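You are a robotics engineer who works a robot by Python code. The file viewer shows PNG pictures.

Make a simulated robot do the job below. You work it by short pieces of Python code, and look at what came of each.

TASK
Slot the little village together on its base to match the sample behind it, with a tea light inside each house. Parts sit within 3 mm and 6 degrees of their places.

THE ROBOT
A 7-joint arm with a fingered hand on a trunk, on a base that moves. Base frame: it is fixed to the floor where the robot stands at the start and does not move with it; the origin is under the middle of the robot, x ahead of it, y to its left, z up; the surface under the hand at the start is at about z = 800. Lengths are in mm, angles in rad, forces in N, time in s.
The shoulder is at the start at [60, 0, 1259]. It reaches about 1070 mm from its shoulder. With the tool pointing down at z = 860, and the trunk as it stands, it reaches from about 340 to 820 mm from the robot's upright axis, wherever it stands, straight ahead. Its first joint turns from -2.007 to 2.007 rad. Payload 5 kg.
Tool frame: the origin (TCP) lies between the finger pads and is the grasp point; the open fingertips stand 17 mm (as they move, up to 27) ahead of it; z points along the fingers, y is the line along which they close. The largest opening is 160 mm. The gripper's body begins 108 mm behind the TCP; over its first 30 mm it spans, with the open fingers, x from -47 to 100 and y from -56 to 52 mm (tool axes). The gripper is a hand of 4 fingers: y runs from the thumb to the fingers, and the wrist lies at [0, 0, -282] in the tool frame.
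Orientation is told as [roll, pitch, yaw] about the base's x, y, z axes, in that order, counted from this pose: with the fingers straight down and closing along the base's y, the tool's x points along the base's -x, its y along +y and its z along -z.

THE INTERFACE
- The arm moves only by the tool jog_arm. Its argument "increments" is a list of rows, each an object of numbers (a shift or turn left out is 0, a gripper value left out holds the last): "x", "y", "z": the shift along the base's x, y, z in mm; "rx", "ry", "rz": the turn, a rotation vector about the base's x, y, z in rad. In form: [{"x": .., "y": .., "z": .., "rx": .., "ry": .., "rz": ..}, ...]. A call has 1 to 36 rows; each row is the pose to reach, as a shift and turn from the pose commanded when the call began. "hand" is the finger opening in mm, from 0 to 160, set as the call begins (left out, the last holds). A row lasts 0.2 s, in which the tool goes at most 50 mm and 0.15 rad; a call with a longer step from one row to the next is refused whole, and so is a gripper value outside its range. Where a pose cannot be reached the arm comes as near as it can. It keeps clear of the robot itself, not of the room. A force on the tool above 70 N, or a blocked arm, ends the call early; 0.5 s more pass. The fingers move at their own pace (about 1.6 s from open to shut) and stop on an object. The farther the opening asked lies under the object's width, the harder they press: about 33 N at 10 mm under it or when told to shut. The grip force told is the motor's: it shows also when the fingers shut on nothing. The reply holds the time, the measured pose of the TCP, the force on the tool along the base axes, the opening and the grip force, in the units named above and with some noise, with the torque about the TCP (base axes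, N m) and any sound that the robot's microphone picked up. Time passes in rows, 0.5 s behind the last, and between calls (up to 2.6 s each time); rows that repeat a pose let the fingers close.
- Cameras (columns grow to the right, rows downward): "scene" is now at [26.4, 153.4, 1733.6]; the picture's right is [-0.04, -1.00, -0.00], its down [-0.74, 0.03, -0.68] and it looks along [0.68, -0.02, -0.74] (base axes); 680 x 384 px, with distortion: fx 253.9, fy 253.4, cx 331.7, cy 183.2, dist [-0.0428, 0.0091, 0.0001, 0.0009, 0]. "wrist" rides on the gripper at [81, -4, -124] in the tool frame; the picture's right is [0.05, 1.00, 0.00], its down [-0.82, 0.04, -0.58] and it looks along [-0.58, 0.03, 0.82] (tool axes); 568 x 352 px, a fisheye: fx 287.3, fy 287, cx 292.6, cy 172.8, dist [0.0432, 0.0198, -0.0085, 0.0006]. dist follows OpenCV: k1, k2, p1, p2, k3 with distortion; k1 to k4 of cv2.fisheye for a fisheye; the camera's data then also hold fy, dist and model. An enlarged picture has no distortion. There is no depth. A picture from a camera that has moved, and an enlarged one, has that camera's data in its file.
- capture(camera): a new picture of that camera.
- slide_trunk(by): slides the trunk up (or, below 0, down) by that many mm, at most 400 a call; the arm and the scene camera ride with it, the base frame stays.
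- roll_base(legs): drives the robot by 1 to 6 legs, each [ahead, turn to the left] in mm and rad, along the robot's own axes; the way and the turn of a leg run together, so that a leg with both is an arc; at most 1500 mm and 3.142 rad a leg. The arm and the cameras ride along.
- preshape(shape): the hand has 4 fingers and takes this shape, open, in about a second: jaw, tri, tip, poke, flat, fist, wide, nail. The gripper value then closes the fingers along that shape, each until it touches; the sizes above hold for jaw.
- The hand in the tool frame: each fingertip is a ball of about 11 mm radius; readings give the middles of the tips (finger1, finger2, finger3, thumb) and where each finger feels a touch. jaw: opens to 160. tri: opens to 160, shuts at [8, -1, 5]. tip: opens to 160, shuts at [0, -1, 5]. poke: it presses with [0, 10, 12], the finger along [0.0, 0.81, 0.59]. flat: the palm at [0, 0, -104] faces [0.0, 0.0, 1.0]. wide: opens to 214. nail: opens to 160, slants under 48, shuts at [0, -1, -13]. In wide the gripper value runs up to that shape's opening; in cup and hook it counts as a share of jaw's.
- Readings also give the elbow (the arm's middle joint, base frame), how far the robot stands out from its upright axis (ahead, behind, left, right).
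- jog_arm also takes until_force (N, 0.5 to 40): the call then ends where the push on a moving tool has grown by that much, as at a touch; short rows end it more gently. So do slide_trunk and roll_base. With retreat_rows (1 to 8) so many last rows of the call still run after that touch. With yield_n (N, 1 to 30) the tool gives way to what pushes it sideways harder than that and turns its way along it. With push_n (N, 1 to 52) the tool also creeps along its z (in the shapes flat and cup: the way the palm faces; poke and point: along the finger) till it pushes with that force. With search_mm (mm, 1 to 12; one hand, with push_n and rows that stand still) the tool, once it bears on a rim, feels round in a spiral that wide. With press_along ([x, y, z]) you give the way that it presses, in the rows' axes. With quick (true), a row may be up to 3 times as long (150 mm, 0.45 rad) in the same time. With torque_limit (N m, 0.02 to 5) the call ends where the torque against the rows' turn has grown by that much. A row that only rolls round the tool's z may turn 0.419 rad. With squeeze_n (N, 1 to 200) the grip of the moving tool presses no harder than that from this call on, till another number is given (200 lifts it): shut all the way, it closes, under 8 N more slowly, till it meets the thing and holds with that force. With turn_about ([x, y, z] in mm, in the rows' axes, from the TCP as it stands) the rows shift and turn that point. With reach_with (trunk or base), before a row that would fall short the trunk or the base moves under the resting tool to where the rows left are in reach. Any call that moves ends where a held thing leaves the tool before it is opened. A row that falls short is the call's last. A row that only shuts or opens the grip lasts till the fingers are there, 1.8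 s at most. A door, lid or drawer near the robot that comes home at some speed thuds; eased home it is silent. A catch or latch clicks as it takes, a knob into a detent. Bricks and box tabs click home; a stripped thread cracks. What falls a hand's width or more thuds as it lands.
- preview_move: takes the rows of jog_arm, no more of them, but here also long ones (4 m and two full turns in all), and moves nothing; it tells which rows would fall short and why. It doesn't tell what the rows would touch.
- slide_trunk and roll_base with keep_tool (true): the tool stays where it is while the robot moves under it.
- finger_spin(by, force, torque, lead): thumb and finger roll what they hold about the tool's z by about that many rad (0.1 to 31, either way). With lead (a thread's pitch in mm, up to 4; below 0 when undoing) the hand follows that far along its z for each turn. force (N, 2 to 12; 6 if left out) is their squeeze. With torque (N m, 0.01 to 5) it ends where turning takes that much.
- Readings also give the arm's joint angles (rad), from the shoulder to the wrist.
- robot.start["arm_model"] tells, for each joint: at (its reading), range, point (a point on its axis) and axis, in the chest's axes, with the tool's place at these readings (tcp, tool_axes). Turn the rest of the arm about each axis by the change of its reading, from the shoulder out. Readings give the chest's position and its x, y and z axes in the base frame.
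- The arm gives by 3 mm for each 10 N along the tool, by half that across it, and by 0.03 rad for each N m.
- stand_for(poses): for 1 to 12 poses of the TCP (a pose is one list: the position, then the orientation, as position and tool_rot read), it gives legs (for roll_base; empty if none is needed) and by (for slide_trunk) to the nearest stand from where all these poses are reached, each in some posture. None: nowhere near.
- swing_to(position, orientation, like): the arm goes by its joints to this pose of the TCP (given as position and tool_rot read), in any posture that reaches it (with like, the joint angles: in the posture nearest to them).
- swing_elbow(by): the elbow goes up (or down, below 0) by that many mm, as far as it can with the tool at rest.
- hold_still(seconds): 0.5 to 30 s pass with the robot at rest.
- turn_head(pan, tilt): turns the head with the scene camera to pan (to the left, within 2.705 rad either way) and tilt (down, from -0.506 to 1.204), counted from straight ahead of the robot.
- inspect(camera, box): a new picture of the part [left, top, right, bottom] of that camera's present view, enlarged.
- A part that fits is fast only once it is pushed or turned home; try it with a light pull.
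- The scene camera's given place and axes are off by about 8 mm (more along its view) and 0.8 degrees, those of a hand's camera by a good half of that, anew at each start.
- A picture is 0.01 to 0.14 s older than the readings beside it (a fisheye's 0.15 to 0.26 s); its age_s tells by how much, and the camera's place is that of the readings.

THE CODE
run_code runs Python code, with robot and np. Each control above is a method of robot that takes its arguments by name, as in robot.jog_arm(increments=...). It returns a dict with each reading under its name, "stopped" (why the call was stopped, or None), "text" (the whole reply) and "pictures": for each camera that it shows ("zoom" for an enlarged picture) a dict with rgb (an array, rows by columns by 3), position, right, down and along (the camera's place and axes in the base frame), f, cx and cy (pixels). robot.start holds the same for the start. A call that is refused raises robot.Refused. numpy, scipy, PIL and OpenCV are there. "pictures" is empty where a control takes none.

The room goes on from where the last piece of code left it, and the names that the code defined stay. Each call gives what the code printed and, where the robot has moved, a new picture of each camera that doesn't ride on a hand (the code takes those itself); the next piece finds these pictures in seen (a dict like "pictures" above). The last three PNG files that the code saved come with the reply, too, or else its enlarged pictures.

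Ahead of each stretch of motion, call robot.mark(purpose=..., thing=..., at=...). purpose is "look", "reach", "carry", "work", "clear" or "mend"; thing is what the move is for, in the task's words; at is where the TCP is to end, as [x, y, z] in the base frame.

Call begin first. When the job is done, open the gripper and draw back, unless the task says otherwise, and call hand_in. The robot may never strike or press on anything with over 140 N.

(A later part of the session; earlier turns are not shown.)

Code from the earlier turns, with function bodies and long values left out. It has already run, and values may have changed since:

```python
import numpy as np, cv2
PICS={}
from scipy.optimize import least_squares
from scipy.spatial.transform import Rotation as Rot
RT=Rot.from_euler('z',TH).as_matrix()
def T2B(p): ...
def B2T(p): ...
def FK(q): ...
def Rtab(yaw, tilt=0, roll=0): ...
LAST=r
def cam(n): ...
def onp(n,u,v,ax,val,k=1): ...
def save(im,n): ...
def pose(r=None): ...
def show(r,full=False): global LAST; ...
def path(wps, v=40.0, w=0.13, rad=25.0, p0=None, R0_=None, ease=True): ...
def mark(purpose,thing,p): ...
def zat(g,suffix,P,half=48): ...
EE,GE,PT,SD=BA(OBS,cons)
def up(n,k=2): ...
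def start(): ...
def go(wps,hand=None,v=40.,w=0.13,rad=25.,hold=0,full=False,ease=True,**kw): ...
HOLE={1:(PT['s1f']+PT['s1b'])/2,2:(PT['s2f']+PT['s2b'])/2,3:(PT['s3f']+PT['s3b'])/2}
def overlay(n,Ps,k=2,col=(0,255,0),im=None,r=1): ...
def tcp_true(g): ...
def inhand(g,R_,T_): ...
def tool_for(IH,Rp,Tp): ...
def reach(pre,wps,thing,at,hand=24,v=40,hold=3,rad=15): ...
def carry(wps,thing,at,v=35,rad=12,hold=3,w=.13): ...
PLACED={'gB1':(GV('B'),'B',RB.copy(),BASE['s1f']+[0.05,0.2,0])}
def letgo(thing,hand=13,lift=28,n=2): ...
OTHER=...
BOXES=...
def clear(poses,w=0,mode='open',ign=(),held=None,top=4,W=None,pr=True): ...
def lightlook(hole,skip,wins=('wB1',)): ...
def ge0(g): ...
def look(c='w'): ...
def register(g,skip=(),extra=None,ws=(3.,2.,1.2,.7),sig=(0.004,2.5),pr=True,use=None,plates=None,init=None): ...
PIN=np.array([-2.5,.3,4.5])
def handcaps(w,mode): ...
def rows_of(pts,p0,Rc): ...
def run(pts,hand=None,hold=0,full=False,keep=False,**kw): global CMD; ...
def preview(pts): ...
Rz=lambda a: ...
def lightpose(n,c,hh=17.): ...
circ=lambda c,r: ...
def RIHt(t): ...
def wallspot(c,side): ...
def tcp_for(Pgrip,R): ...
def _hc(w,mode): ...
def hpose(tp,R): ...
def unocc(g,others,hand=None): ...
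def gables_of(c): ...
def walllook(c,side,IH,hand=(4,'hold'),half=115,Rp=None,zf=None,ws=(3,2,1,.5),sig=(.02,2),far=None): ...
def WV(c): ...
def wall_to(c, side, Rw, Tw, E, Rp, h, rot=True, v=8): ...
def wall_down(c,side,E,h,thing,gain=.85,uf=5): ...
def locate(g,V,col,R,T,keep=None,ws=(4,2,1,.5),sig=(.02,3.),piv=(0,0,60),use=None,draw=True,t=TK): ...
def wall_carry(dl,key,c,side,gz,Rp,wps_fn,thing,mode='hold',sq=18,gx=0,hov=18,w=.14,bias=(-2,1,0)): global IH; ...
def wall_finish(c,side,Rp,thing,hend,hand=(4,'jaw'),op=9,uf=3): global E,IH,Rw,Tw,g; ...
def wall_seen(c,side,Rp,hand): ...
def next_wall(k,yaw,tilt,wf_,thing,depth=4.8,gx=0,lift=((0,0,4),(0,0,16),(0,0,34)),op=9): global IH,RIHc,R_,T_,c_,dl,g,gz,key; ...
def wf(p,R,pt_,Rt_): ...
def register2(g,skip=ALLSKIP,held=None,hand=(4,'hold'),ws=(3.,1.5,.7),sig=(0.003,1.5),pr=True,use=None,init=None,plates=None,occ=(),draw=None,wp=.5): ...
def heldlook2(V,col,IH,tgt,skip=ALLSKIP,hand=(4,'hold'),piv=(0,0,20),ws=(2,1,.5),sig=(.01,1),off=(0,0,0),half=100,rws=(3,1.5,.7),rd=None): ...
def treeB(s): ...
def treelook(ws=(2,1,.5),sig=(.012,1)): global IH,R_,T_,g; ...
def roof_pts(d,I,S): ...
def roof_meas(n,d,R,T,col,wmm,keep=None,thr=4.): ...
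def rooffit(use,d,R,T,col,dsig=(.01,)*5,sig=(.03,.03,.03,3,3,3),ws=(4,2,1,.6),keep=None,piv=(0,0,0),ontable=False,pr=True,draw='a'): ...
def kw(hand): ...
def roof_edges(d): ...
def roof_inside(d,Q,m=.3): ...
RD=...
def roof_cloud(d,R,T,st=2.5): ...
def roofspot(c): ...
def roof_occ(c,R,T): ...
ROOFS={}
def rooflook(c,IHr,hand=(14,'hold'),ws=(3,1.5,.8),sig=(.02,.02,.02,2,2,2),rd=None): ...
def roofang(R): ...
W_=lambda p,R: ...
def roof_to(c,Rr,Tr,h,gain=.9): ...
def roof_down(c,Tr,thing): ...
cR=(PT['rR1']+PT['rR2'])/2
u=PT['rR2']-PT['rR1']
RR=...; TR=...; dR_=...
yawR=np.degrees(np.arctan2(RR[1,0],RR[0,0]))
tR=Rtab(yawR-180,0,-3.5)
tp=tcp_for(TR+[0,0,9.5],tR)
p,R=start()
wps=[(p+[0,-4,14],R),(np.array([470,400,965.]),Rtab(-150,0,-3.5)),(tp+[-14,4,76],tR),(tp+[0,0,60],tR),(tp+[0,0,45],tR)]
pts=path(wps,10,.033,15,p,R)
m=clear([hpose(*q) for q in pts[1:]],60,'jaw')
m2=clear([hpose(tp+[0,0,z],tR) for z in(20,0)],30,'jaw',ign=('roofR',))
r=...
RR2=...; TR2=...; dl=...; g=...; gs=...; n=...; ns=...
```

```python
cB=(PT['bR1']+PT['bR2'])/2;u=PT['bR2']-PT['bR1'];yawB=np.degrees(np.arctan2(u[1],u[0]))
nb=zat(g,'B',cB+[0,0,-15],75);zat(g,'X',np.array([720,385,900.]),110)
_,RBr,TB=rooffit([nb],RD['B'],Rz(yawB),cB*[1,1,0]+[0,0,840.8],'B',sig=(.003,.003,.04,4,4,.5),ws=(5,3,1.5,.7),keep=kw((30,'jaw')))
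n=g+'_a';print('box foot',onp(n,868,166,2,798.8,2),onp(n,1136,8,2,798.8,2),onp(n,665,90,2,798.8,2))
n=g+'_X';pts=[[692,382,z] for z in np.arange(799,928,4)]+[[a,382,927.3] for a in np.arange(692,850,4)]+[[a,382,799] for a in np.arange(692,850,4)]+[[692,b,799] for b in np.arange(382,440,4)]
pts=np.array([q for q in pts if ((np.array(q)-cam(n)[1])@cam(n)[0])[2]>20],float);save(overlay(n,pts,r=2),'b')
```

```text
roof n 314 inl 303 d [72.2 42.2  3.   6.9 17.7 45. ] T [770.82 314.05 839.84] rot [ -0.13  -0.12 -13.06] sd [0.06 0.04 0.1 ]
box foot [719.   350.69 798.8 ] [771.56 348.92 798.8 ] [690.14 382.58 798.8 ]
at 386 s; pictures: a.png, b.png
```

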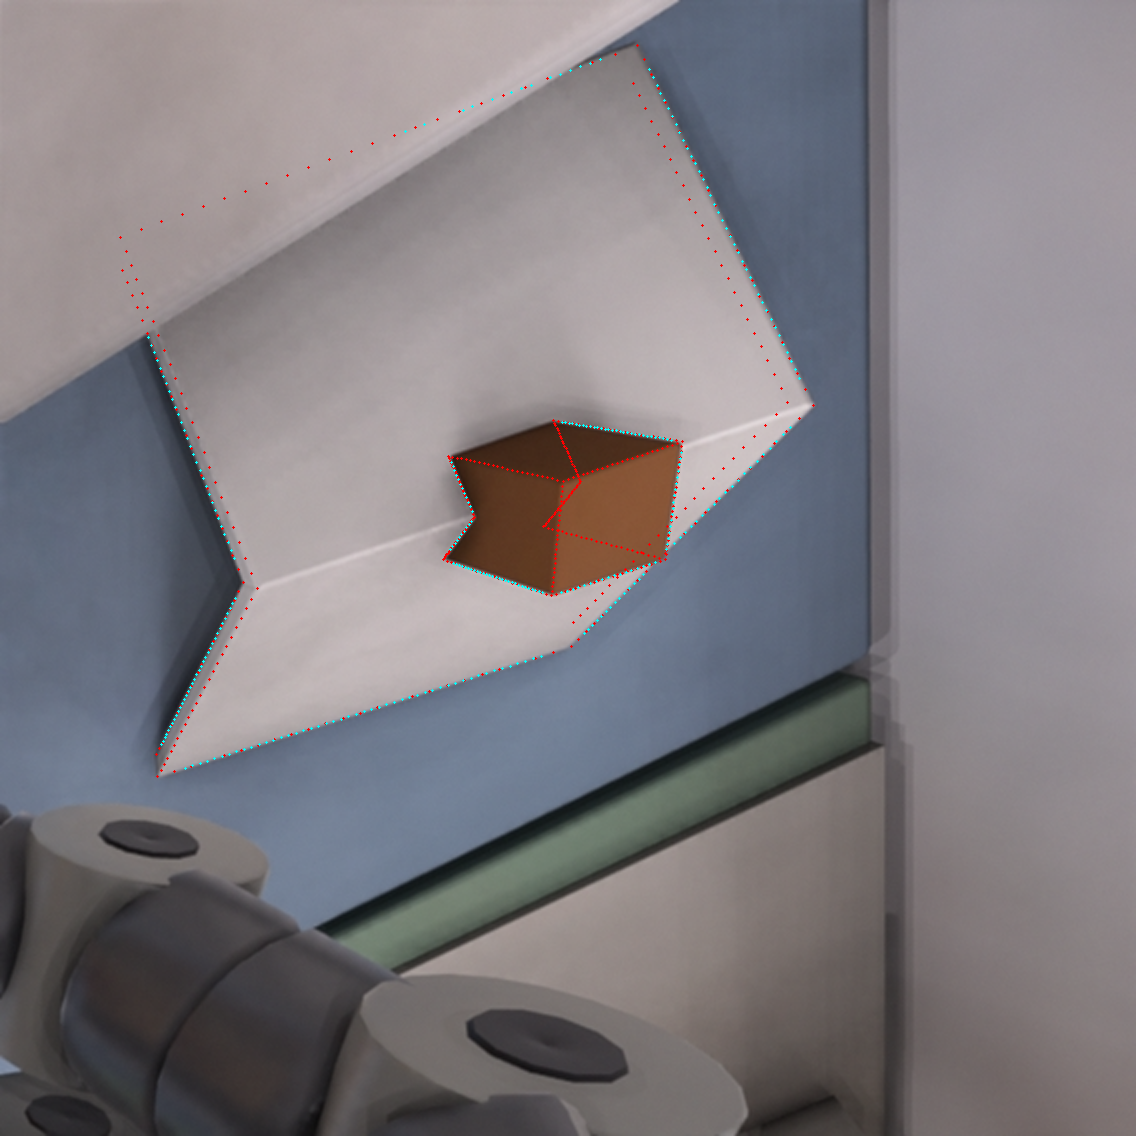

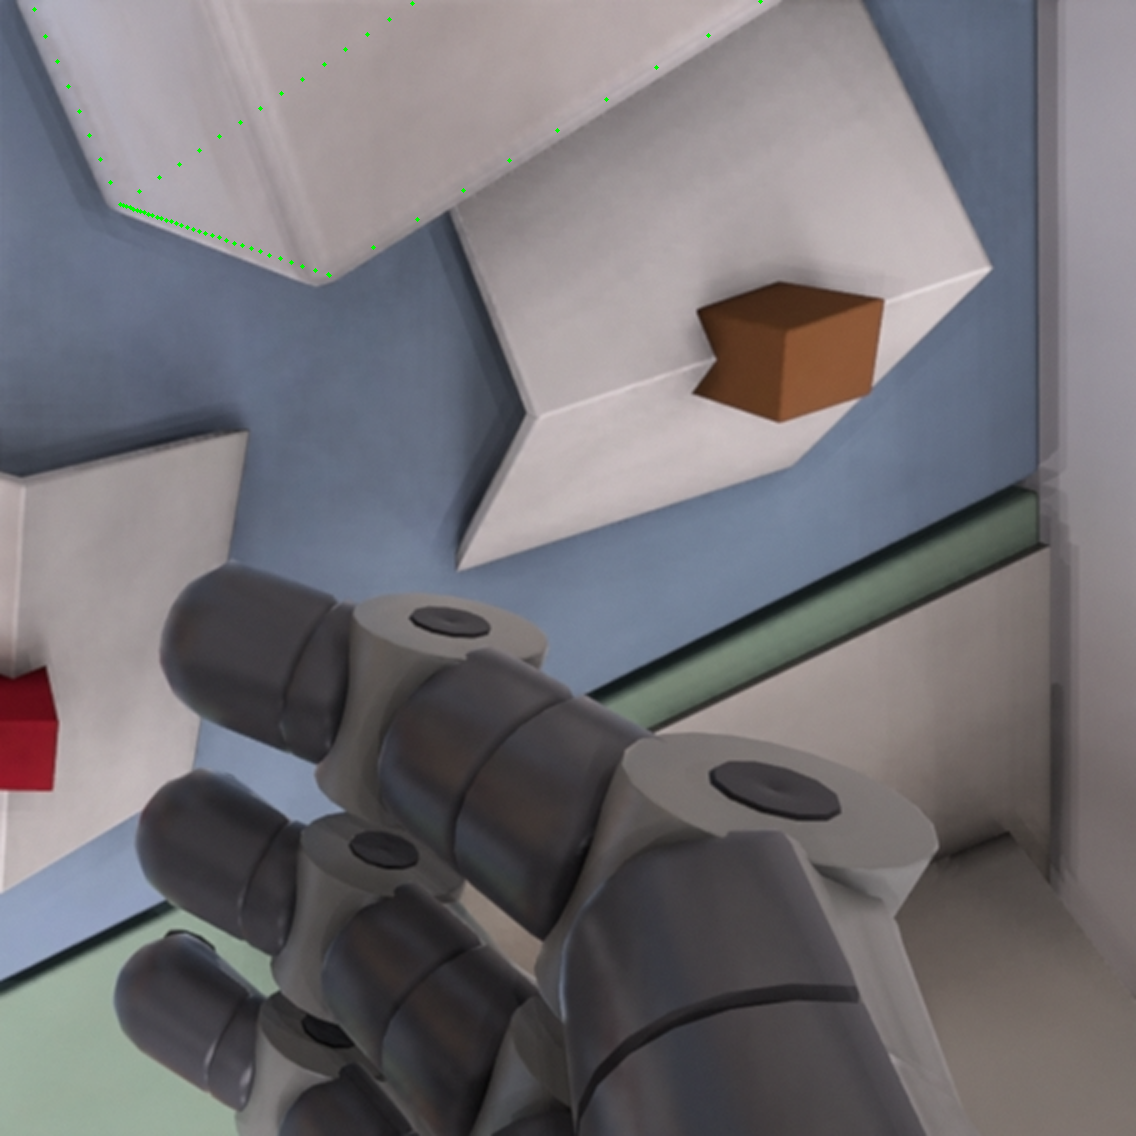

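```python
OTHER['roofB']=roof_cloud(RD['B'],RBr,TB);BOXES['box']=([690,381.5,790],[850,781,927.5])
def pinch2(dl,w=3,sq=18,v=5):
    p,R=start();r=go([(p+dl*[1,1,.3],R),(p+dl,R)],v=v,rad=2,until_force=5,keep=True)
    if r['stopped']: return False
    p,R=start();r=run([(p,R)]*2,hand=w,squeeze_n=sq,keep=True,full=True);return r['grasp_force']>8 and 'touch' in r['text']
c='R';pt,Rt=tcp_true(g)
IHr=(Rt.T@RR2,Rt.T@(TR2-(pt+dl)));pt_,Rt_=tool_for(IHr,np.eye(3),roofspot(c)+[0,0,11]);pt_=pt_+[-4.8,0,0]
W_=lambda p,R:[(p+[0,0,30],R),(p+[-35,12,100],R),(np.array([465,560,985.]),Rtab(-168,0,-3.5)),(pt_+[55,-4,42],Rt_),(pt_+[6,0,32],Rt_),(pt_+[0,0,16],Rt_),(pt_,Rt_)]
p,R=start();pts=path(W_(p+dl,R),8,.033,12,p+dl,R);m=clear([hpose(q[0]+[3,0,0],q[1]) for q in pts[2:]],14,'jaw',ign=('roofR','table'),held=roof_cloud(RD[c],*IHr)-[PIN[0],0,0])
if m>3 and pinch2(dl):
    p,R=start();r=carry(W_(p,R),'red roof',pt_-[0,0,11],v=32);OTHER.pop('roofR')
    g,Rr,Tr=rooflook(c,IHr,hand=(12,'jaw'),ws=(5,3,1.5,.8),sig=(.05,.03,.03,2,2,2),rd='b');IHr=inhand(g,Rr,Tr)
```

```text
clr [('PgR2', 7.7, 'held', 69), ('PgR1', 7.8, 'held', 69), ('rail3', 7.9, 'held', 2), ('PwR2', 12.7, 'held', 69)]
t 387.9 p [631.38 326.05 863.9 ] yaw -123.3 zax [ 2.73 -1.79] F [-0.07  0.21  0.1 ] w 30.8 gf 0.1 stop None
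   ["joints allow a turn about the tool's z of: [3.665, -3.665]"]
t 389.6 p [631.52 326.05 863.8 ] yaw -123.3 zax [ 2.92 -1.92] F [0.28 0.14 0.6 ] w 6.8 gf 17.9 stop None
   ['mean force: [-0.17, -0.12, 0.15]', 'touch: [[29.0, 2.7, 16.1], [0.7, 6.9, 5.8], [-32.2, 3.5, 16.3], [-0.8, -6.7, 4.1]]', "joints allow a turn about the tool's z of: [3.665, -3.665]"]
   tips [[29.7, 6.3, 4.9], [-0.1, 14.5, 6.8], [-30.4, 6.3, 4.7], [-0.4, -17.2, 3.3]] q [0.672, 1.211, 0.616, 1.274, -1.093, 0.997, 0.63] elbow [ 299.14  272.45 1367.2 ] chestz 1264.4
t 394.1 p [338.93 632.09 939.8 ] yaw -179.8 zax [ 0.01 -3.78] F [ 0.36 -0.77  0.1 ] w 5.2 gf 17.2 stop None
   ['mean force: [-0.31, -0.3, -0.44]', 'touch: [[29.3, 0.4, 16.3], [-0.1, 8.2, 6.1], [-31.9, 1.6, 15.7], [-0.2, -6.4, 5.6]]', "joints allow a turn about the tool's z of: [2.618, -5.76]"]
   tips [[29.7, 3.2, 4.2], [-0.2, 16.3, 6.3], [-30.3, 4.9, 4.4], [0.2, -15.3, 3.7]] q [0.143, 0.661, 0.567, 2.164, -0.955, 0.667, 2.585] elbow [ 222.55  460.59 1548.3 ] chestz 1263.7
w136 n 309 inl 309 pl 1133 1074 hearts 0 rot [-0.08  0.06  0.06] tr [ 4.88  1.55 -1.73] sd [0.14 0.15 0.08]
roof n 451 inl 418 d [82.1  50.15  3.    6.93 17.7  45.  ] T [340.92 632.28 924.56] rot [6.73 0.2  0.48] sd [0.04 0.02 0.07]
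  roof off [-0.53 -0.51 11.84] ang [6.73 0.22 0.47]
at 394 s; pictures: scene, b.png, a.png
```

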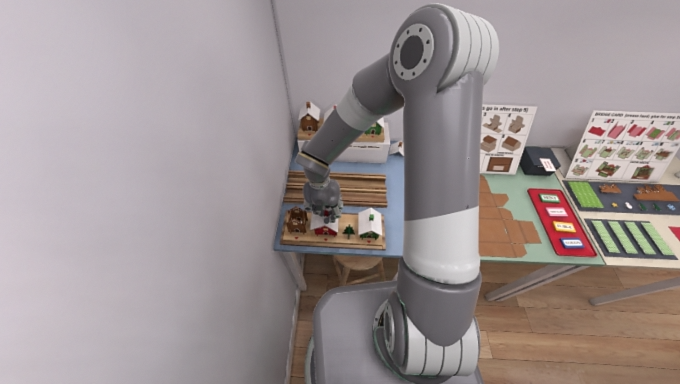

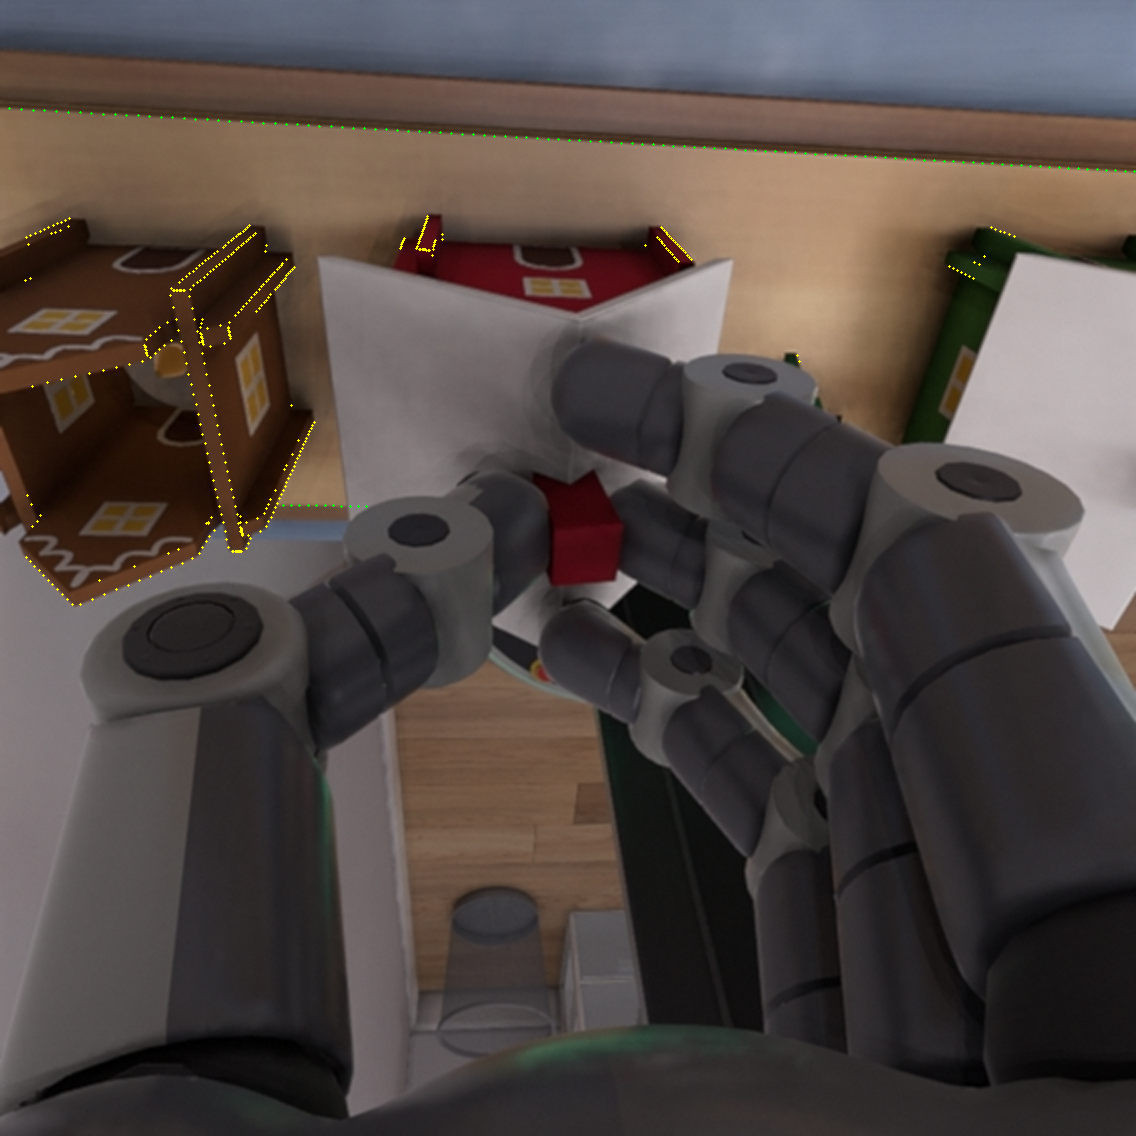

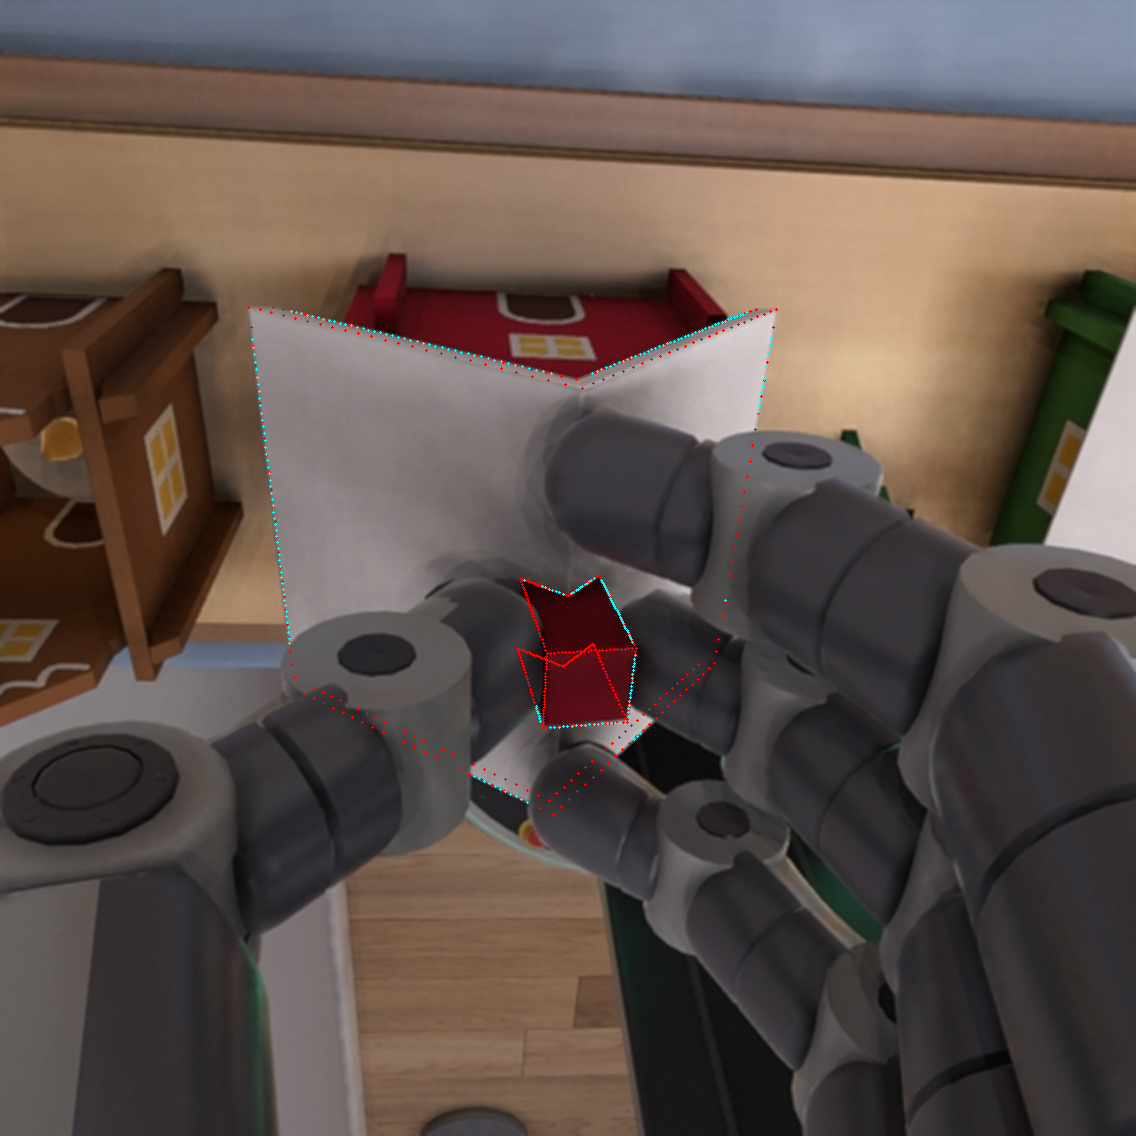

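```python
roof_to(c,Rr,Tr,4.5);g,Rr,Tr=rooflook(c,IHr,hand=(12,'jaw'),sig=(.04,.02,.02,2,2,2));IH2=inhand(g,Rr,Tr);print(IH2[1]-IHr[1],np.degrees(Rot.from_matrix(IH2[0]@IHr[0].T).as_rotvec()));IHr=IH2;print(LAST['fingertips'])
```

```text
t 395.8 p [340.88 635.22 930.2 ] yaw 179.8 zax [  0.26 -10.2 ] F [0.28 0.85 0.4 ] w 5.1 gf 18.0 stop None
   ['mean force: [-0.07, -0.02, 0.0]', 'touch: [[28.0, 1.5, 16.3], [-0.2, 8.5, 5.8], [-32.9, 1.5, 16.0], [0.5, -5.7, 5.7]]', "joints allow a turn about the tool's z of: [2.443, -5.76]"]
w137 n 311 inl 311 pl 959 912 hearts 0 rot [-0.08  0.04 -0.01] tr [5.42 1.09 0.62] sd [0.13 0.15 0.08]
roof n 460 inl 425 d [82.1  50.15  3.    6.93 17.7  45.  ] T [342.1  634.18 915.92] rot [ 0.22 -0.06  0.03] sd [0.04 0.03 0.07]
  roof off [0.65 1.39 3.2 ] ang [ 0.22 -0.06  0.03]
[-0.02 -0.22  0.09] [-0.02 -0.    0.01]
[[29.7, 3.2, 4.2], [-0.2, 16.3, 6.3], [-30.2, 4.0, 4.0], [0.2, -15.3, 3.7]]
at 396 s; pictures: scene, a.png
```

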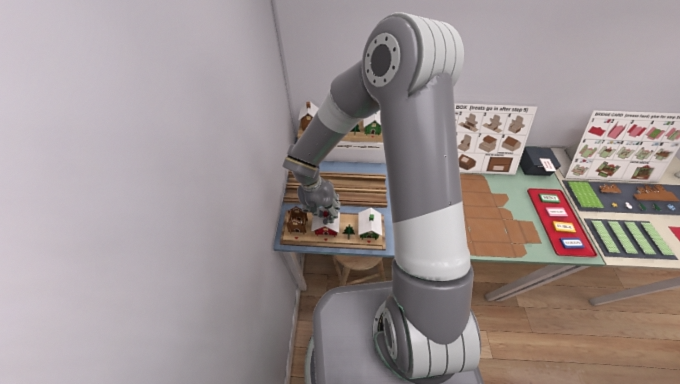

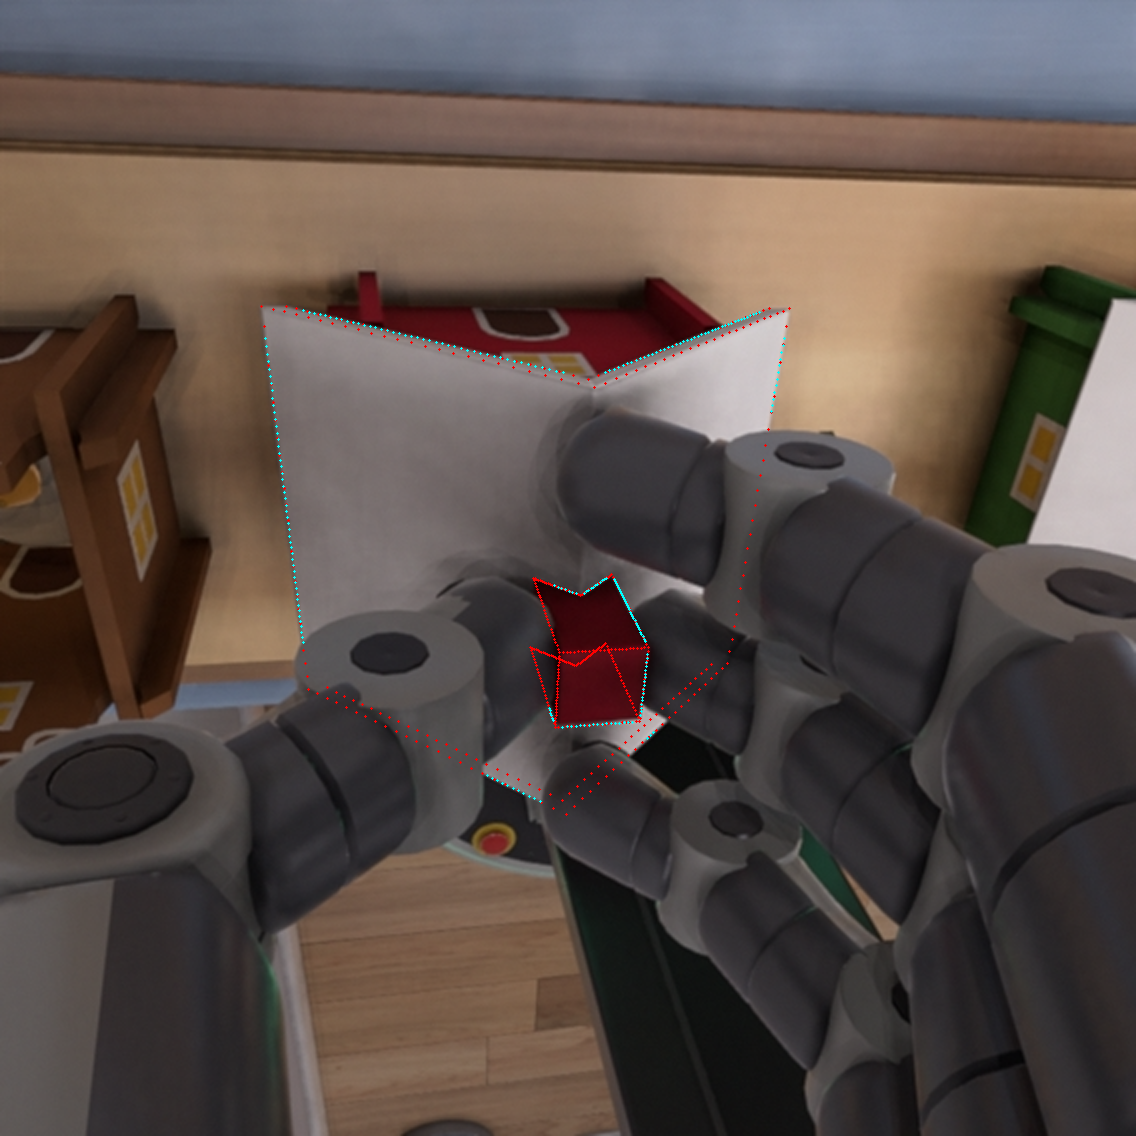

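```python
def roof_down(c,Tr,thing,gain=.7):
    p,R=start();e=Tr-roofspot(c);q=p-e*[gain,gain,0]*(np.abs(e)>.5);mark('carry',thing+' onto its house',q-[0,0,e[2]])
    return run([(q-[0,0,z],R) for z in np.arange(.5,e[2]+1.6,1.)],until_force=2.5,keep=True,hold=1)
r=roof_down(c,Tr,'red roof');g,Rr,Tr=rooflook(c,IHr,hand=(12,'jaw'))
e=Tr-roofspot(c)
if np.abs(e).max()<1.4:
    p,R=start();mark('clear','red roof',p+[0,0,30])
    run([(p,R),(p+[0,0,.5],R)],hand=28,keep=True);p,R=start()
    run([(p+[0,0,z],R) for z in(3,12,28)],hand=28,keep=True,hold=1)
    pt,Rt=pose();IH3=(Rt.T@Rr,Rt.T@(roofspot(c)-pt-[5,0,0]));g,Rr,Tr=rooflook(c,IH3,hand=(28,'jaw'),ws=(5,3,1.5,.8))
```

```text
t 397.6 p [340.46 634.65 927.3 ] yaw 179.8 zax [  0.26 -10.2 ] F [-0.71  0.56  0.7 ] w 5.0 gf 18.1 stop stopped in row 6: the force on the tool changed by as much as was asked; the commanded pose now lies on the row's line, as far along as the tool got
   ['touch: [[28.6, 0.8, 16.8], [0.1, 8.0, 6.0], [-33.8, 1.4, 15.3], [-0.1, -7.7, 4.6]]', "joints allow a turn about the tool's z of: [2.443, -5.76]", "stopped in row 6: the force on the tool changed by as much as was asked; the commanded pose now lies on the row's line, as far along as the tool got"]
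w138 n 314 inl 314 pl 927 875 hearts 0 rot [-0.04  0.02  0.1 ] tr [4.8  1.59 0.07] sd [0.13 0.15 0.08]
roof n 454 inl 421 d [82.1  50.15  3.    6.93 17.7  45.  ] T [341.69 632.87 913.19] rot [-0.26 -0.02 -0.06] sd [0.04 0.03 0.07]
  roof off [0.25 0.08 0.47] ang [-0.26 -0.02 -0.06]
t 399.2 p [340.6  634.51 928.  ] yaw 179.8 zax [  0.26 -10.2 ] F [-0.01  0.85  0.2 ] w 28.4 gf 0.1 stop None
   ["joints allow a turn about the tool's z of: [2.443, -5.76]"]
t 400.4 p [338.64 632.94 956.4 ] yaw 179.8 zax [  0.26 -10.2 ] F [ 0.   -0.14  0.2 ] w 28.5 gf 0.0 stop None
   ["joints allow a turn about the tool's z of: [2.443, -5.76]"]
w139 n 334 inl 334 pl 1101 1007 hearts 0 rot [-0.03  0.09  0.07] tr [5.17 0.   1.28] sd [0.14 0.16 0.09]
roof n 648 inl 614 d [82.1  50.16  3.    6.89 17.69 45.  ] T [341.63 632.47 913.08] rot [-0.09  0.1  -0.07] sd [0.03 0.02 0.06]
  roof off [ 0.19 -0.32  0.36] ang [-0.09  0.1  -0.07]
at 400 s; pictures: scene, a.png
```

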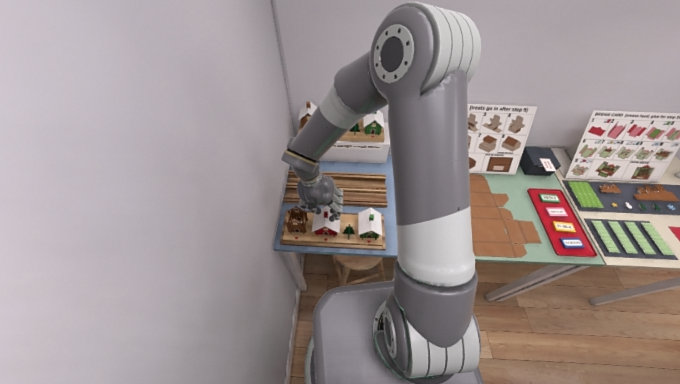

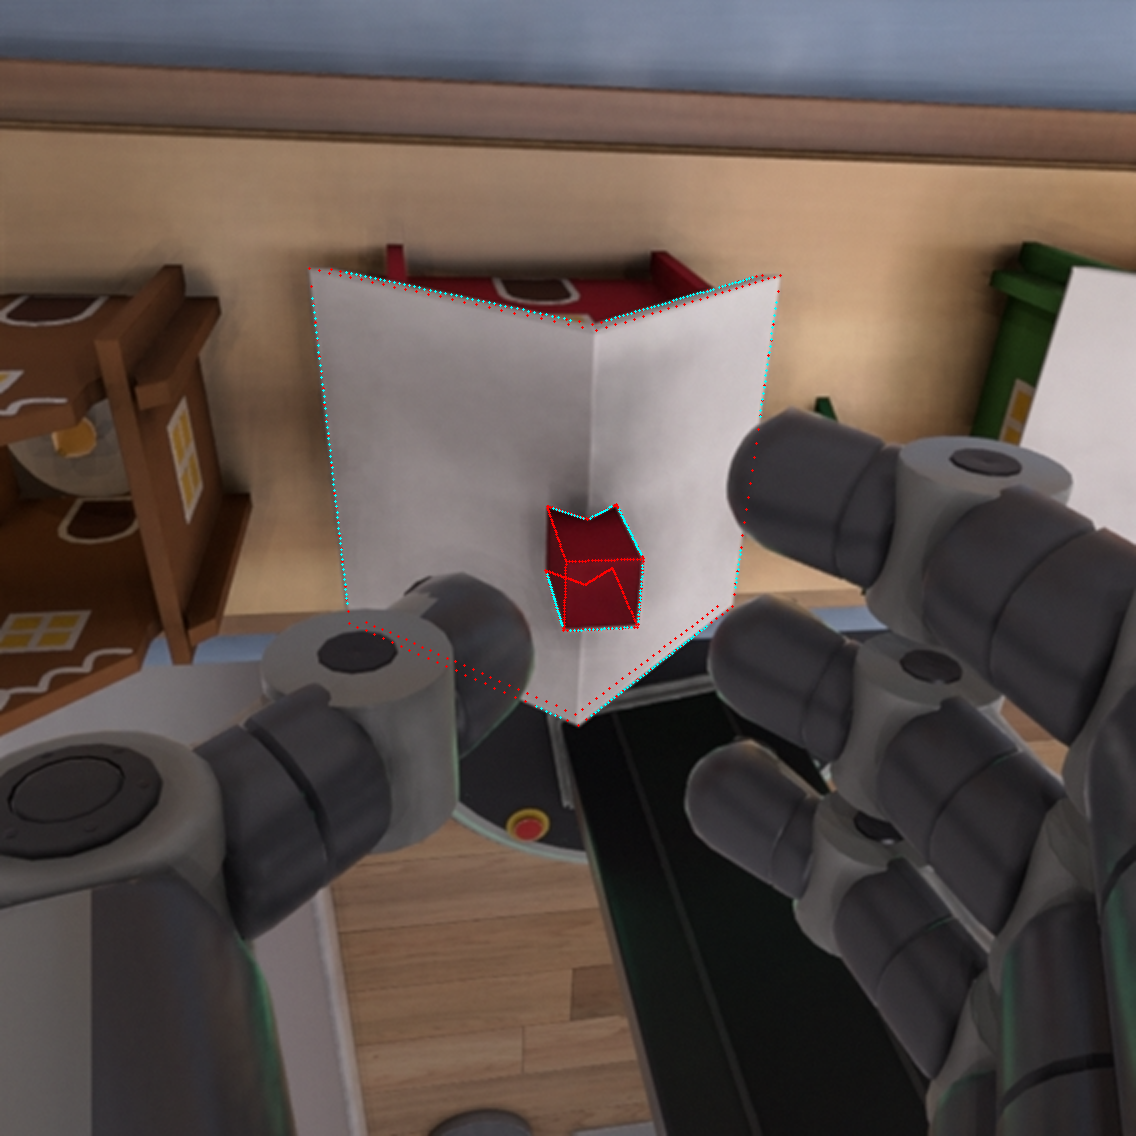

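```python
ROOFS['R']=(np.eye(3),roofspot('R'));OTHER['PR']=roof_cloud(RD['R'],*ROOFS['R'])
TB[2]=840.6;yawB=-13.06;OTHER['roofB']=roof_cloud(RD['B'],RBr,TB)
print(LAST['robot x, y, heading'],B2T(np.r_[LAST['robot x, y, heading'][:2],0]),LAST['trunk travel left (down, up)'],LAST['stands out'])
def bestq4(pT,RTool,dz=0,adv=0):
    C=np.array(LAST['chest axes']).T;c0=np.array(LAST['chest position'],float)+[0,0,dz]+C[:,0]*adv
    pp=C.T@(T2B(pT)-c0);Rr=C.T@RT@RTool;out=[]
    for q3 in(0,.4,.8):
        f=lambda q:np.r_[FK(q)[0]-pp,200*Rot.from_matrix(FK(q)[1]@Rr.T).as_rotvec(),100*(q[2]-q3)]
        s=least_squares(f,[.4,1.3,q3,.9,-.6,1.,-1.]);out.append((round(s.x[3],2),round(s.cost,1)))
    return out[1]
for roll in(-4,-8):
  for t in(0,4,7,10,13):
    tR=Rtab(yawB,t,roll);tp=tcp_for(TB+[0,0,13],tR)
    print(roll,t,[bestq4(tp,tR,dz,adv) for adv in(0,30) for dz in(0,-110)],round(clear([hpose(tp+[0,0,z],tR) for z in(40,20,0)],24,'jaw',ign=('roofB',),pr=False),1))
p,R=start()
for t in(0,5,8):
    tR=Rtab(yawB,t,-8);tp=tcp_for(TB+[0,0,13],tR);print(t,robot.preview_move(increments=rows_of([(np.array([520,420,990.]),Rtab(-95,0,-5)),(tp+[-80,0,90],tR),(tp,tR)],p,R))['text'])
```

```text
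[236.4, 367.1, -0.635] [-96.14 425.92   0.  ] [-873.0, 117.0] [575.0, 302.0, 345.0, 345.0]
-4 0 [(np.float64(0.2), np.float64(269.6)), (np.float64(0.2), np.float64(153.2)), (np.float64(0.2), np.float64(23.1)), (np.float64(0.2), np.float64(0.6))] 1.5
-4 4 [(np.float64(0.2), np.float64(70.2)), (np.float64(0.2), np.float64(18.0)), (np.float64(0.49), np.float64(0.0)), (np.float64(0.63), np.float64(0.0))] 0.6
-4 7 [(np.float64(0.2), np.float64(5.6)), (np.float64(0.42), np.float64(0.0)), (np.float64(0.68), np.float64(0.0)), (np.float64(0.78), np.float64(0.0))] -0.1
-4 10 [(np.float64(0.5), np.float64(0.0)), (np.float64(0.65), np.float64(0.0)), (np.float64(0.81), np.float64(0.0)), (np.float64(0.9), np.float64(0.0))] -0.7
-4 13 [(np.float64(0.68), np.float64(0.0)), (np.float64(0.79), np.float64(0.0)), (np.float64(0.92), np.float64(0.0)), (np.float64(1.0), np.float64(0.0))] -1.3
-8 0 [(np.float64(0.2), np.float64(263.3)), (np.float64(0.2), np.float64(145.6)), (np.float64(0.2), np.float64(22.3)), (np.float64(0.2), np.float64(0.4))] 5.7
-8 4 [(np.float64(0.2), np.float64(67.9)), (np.float64(0.2), np.float64(15.9)), (np.float64(0.49), np.float64(0.0)), (np.float64(0.63), np.float64(0.0))] 4.8
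-8 7 [(np.float64(0.2), np.float64(5.1)), (np.float64(0.43), np.float64(0.0)), (np.float64(0.68), np.float64(0.0)), (np.float64(0.78), np.float64(0.0))] 4.0
-8 10 [(np.float64(0.5), np.float64(0.0)), (np.float64(0.65), np.float64(0.0)), (np.float64(0.81), np.float64(0.0)), (np.float64(0.9), np.float64(0.0))] 3.4
-8 13 [(np.float64(0.68), np.float64(0.0)), (np.float64(0.79), np.float64(0.0)), (np.float64(0.92), np.float64(0.0)), (np.float64(1.0), np.float64(0.0))] 2.7
0 would fall short: row 3 (row 3: the arm is stretched; short by 51.0 mm and 0.0 rad; no clear posture reaches the last pose from here; it does with the base 100.0 mm ahead and 0.0 to the left and the trunk moved by -150.0; it does with the tool turned by [-0.436, -0.262, -0.07] rad about the base axes; with reach_with the robot looks for a place from which the rows are in reach)
fingertips at the last pose, as now bent (base frame): [[767.0, -289.0, 856.0], [783.0, -314.0, 856.0], [798.0, -341.0, 856.0], [739.0, -341.0, 851.0]]
5 would fall short: row 3 (row 3: the arm is stretched; short by 18.0 mm and 0.0 rad; no clear posture reaches the last pose from here; it does with the base 100.0 mm ahead and 0.0 to the left; it does with the tool turned by [-0.122, -0.506, -0.017] rad about the base axes; with reach_with the robot looks for a place from which the rows are in reach)
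fingertips at the last pose, as now bent (base frame): [[767.0, -289.0, 853.0], [783.0, -314.0, 856.0], [798.0, -340.0, 858.0], [739.0, -342.0, 850.0]]
8 every row is in reach
fingertips at the last pose, as now bent (base frame): [[767.0, -289.0, 851.0], [783.0, -314.0, 856.0], [798.0, -340.0, 860.0], [739.0, -342.0, 850.0]]
at 400 s; pictures: scene
```

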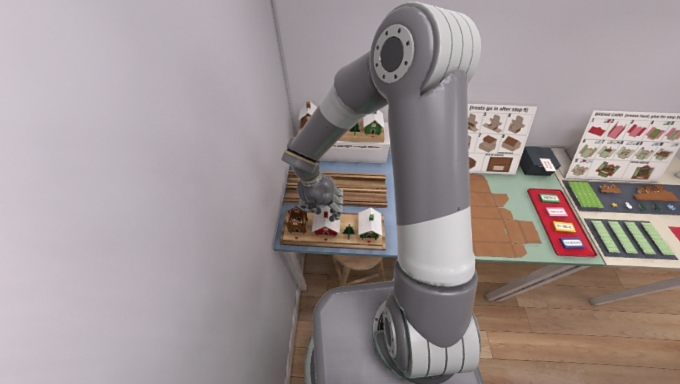

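```python
c='B';tR=Rtab(-10.5,10,-10);tp=tcp_for(TB+[0,0,13.3],tR)
print(bestq4(tp,tR),bestq4(tp+[0,0,38],tR));clear([hpose(tp+[0,0,z],tR) for z in(38,28,20,10,0)],24,'jaw',ign=('roofB',))
p,R=start()
wps=[(p+[6,-4,16],R),(np.array([500,450,985.]),Rtab(-90,4,-6)),(tp+[-90,4,92],Rtab(-18,10,-10)),(tp+[-18,-2,62],tR),(tp+[-2,-2,38],tR)]
pts=path(wps,10,.035,15,p,R);m=clear([hpose(*q) for q in pts[1:]],26,'jaw')
r=None
if m>6:
    pts=path(wps,35,.14,15,p,R)
    if preview(pts): mark('reach','brown roof',tp);r=run(pts,hand=24,hold=3,full=True)
if r is not None and not r['stopped']:
    g=look();n=zat(g,'a',TB+[0,0,-10],130);zat(g,'b',TB,55)
    _,RB2,TB2=rooffit([g+'_a',g+'_b'],RD['B'],RBr,TB,'B',sig=(.004,.004,.03,5,5,3),ws=(6,3,1.5,.7),keep=kw((24,'jaw')))
    pt,Rt=tcp_true(g);dl=TB2+[0,0,13.3]-(pt+Rt@PIN);print('move',dl);save(up(g),'c')
```

```text
(np.float64(0.45), np.float64(0.0)) (np.float64(0.55), np.float64(0.0))
  clr [('box', 6.9, [30, 52, -52], 3), ('board', 16.4, [-28, -33, -145], 3), ('sbase', 33.4, [30, 52, -52], 1), ('backwall', 34.1, [-30, 22, 6], 0)]
  clr [('box', 13.9, [30, 47, -40], 95), ('board', 14.9, [0, -59, -53], 93), ('PR', 15.5, [0, -25, 4], 0), ('roofB', 22.8, [0, -25, 4], 95)]
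t 406.1 p [764.53 310.46 898.6 ] yaw -8.8 zax [11.65  7.97] F [-0.14 -0.    0.2 ] w 23.3 gf 0.0 stop None
   ['mean force: [0.0, -0.45, 0.09]', "joints allow a turn about the tool's z of: [4.887, -1.222]"]
   tips [[30.5, 23.2, 6.7], [0.8, 22.6, 6.3], [-29.6, 22.5, 6.2], [0.3, -24.7, 4.1]] q [0.606, 1.503, 0.878, 0.586, -1.126, 1.257, -1.792] elbow [ 324.74  296.65 1266.9 ] chestz 1263.2
roof n 538 inl 531 d [72.2  42.21  3.    6.89 17.69 45.  ] T [772.98 315.12 840.35] rot [ -0.11  -0.21 -13.09] sd [0.04 0.02 0.06]
move [  4.55   2.08 -39.61]
at 406 s; pictures: scene, a.png, c.png
```

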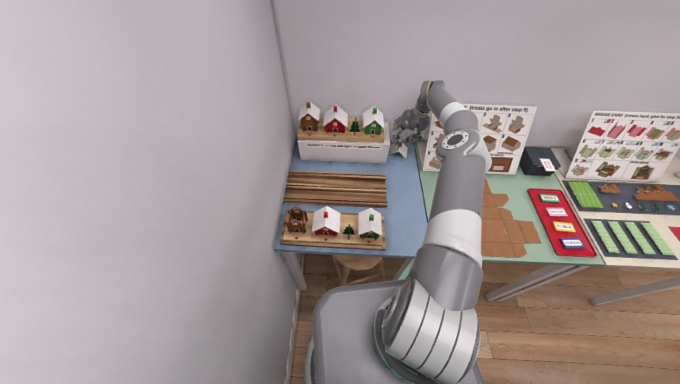

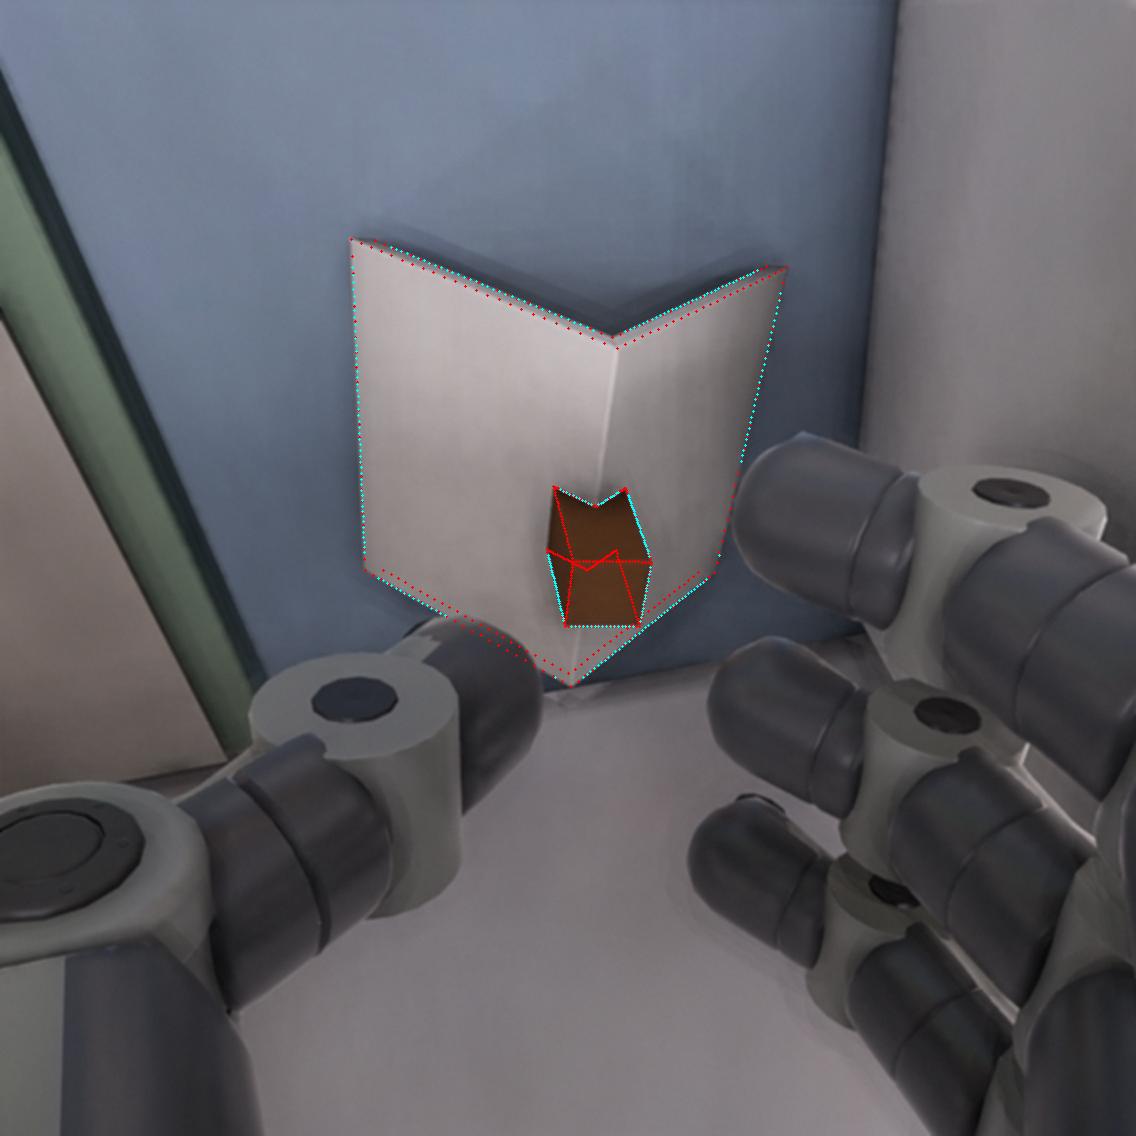

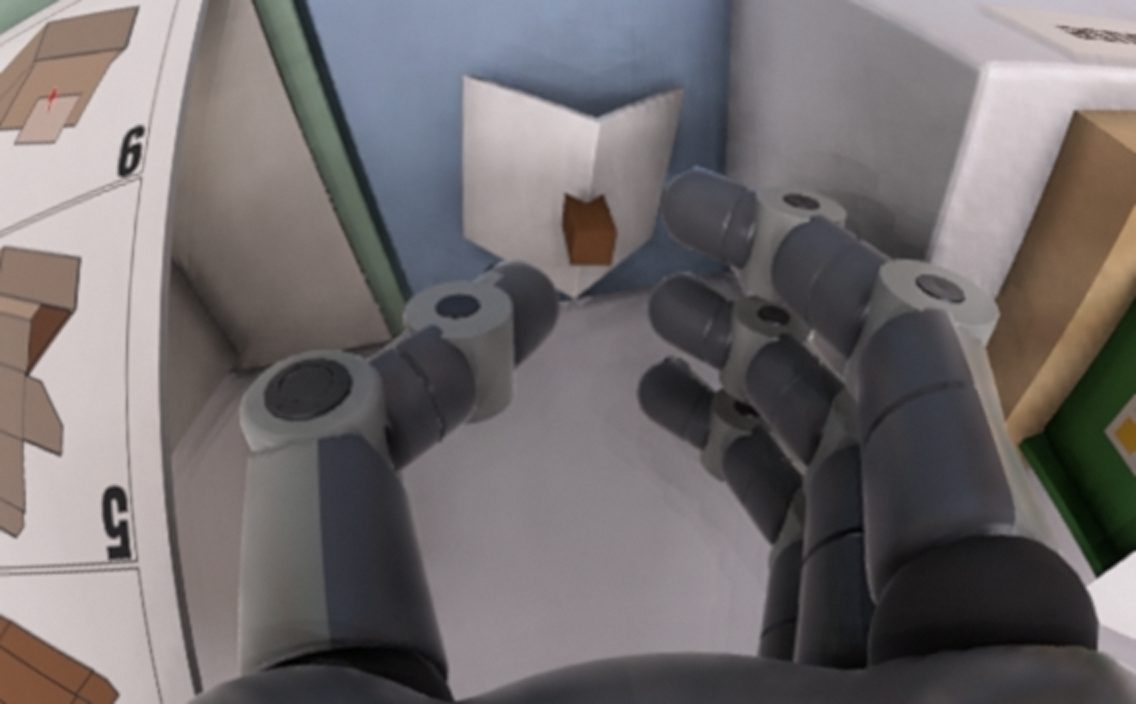

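```python
p,R=start();d_=dl*[.9,.6,1];pts=path([(p+d_*[1,1,.3],R),(p+d_,R)],5,.13,2,p,R)
if preview(pts):
    r=run(pts,until_force=3,keep=True,hold=2)
    g=look();n=zat(g,'a',TB+[0,0,-10],140);zat(g,'b',TB,70)
    _,RB2,TB2=rooffit([g+'_a',g+'_b'],RD['B'],RB2,TB2,'B',sig=(.004,.004,.03,3,3,3),ws=(4,2,1,.7),keep=kw((24,'jaw')))
    pt,Rt=tcp_true(g);print('pinch point on the roof',RB2.T@(pt+Rt@PIN-TB2))
```

```text
t 408.4 p [768.19 313.03 855.  ] yaw -9.0 zax [11.5   7.92] F [ 1.27  0.29 -0.9 ] w 23.3 gf 0.1 stop None
   ['mean force: [0.07, 0.09, -0.12]', "joints allow a turn about the tool's z of: [4.887, -1.047]"]
roof n 425 inl 395 d [72.2  42.21  3.    6.89 17.69 45.  ] T [772.03 314.49 840.92] rot [ -0.26  -0.36 -13.11] sd [0.04 0.02 0.06]
pinch point on the roof [-0.2   0.01 10.82]
at 408 s; pictures: scene, a.png
```

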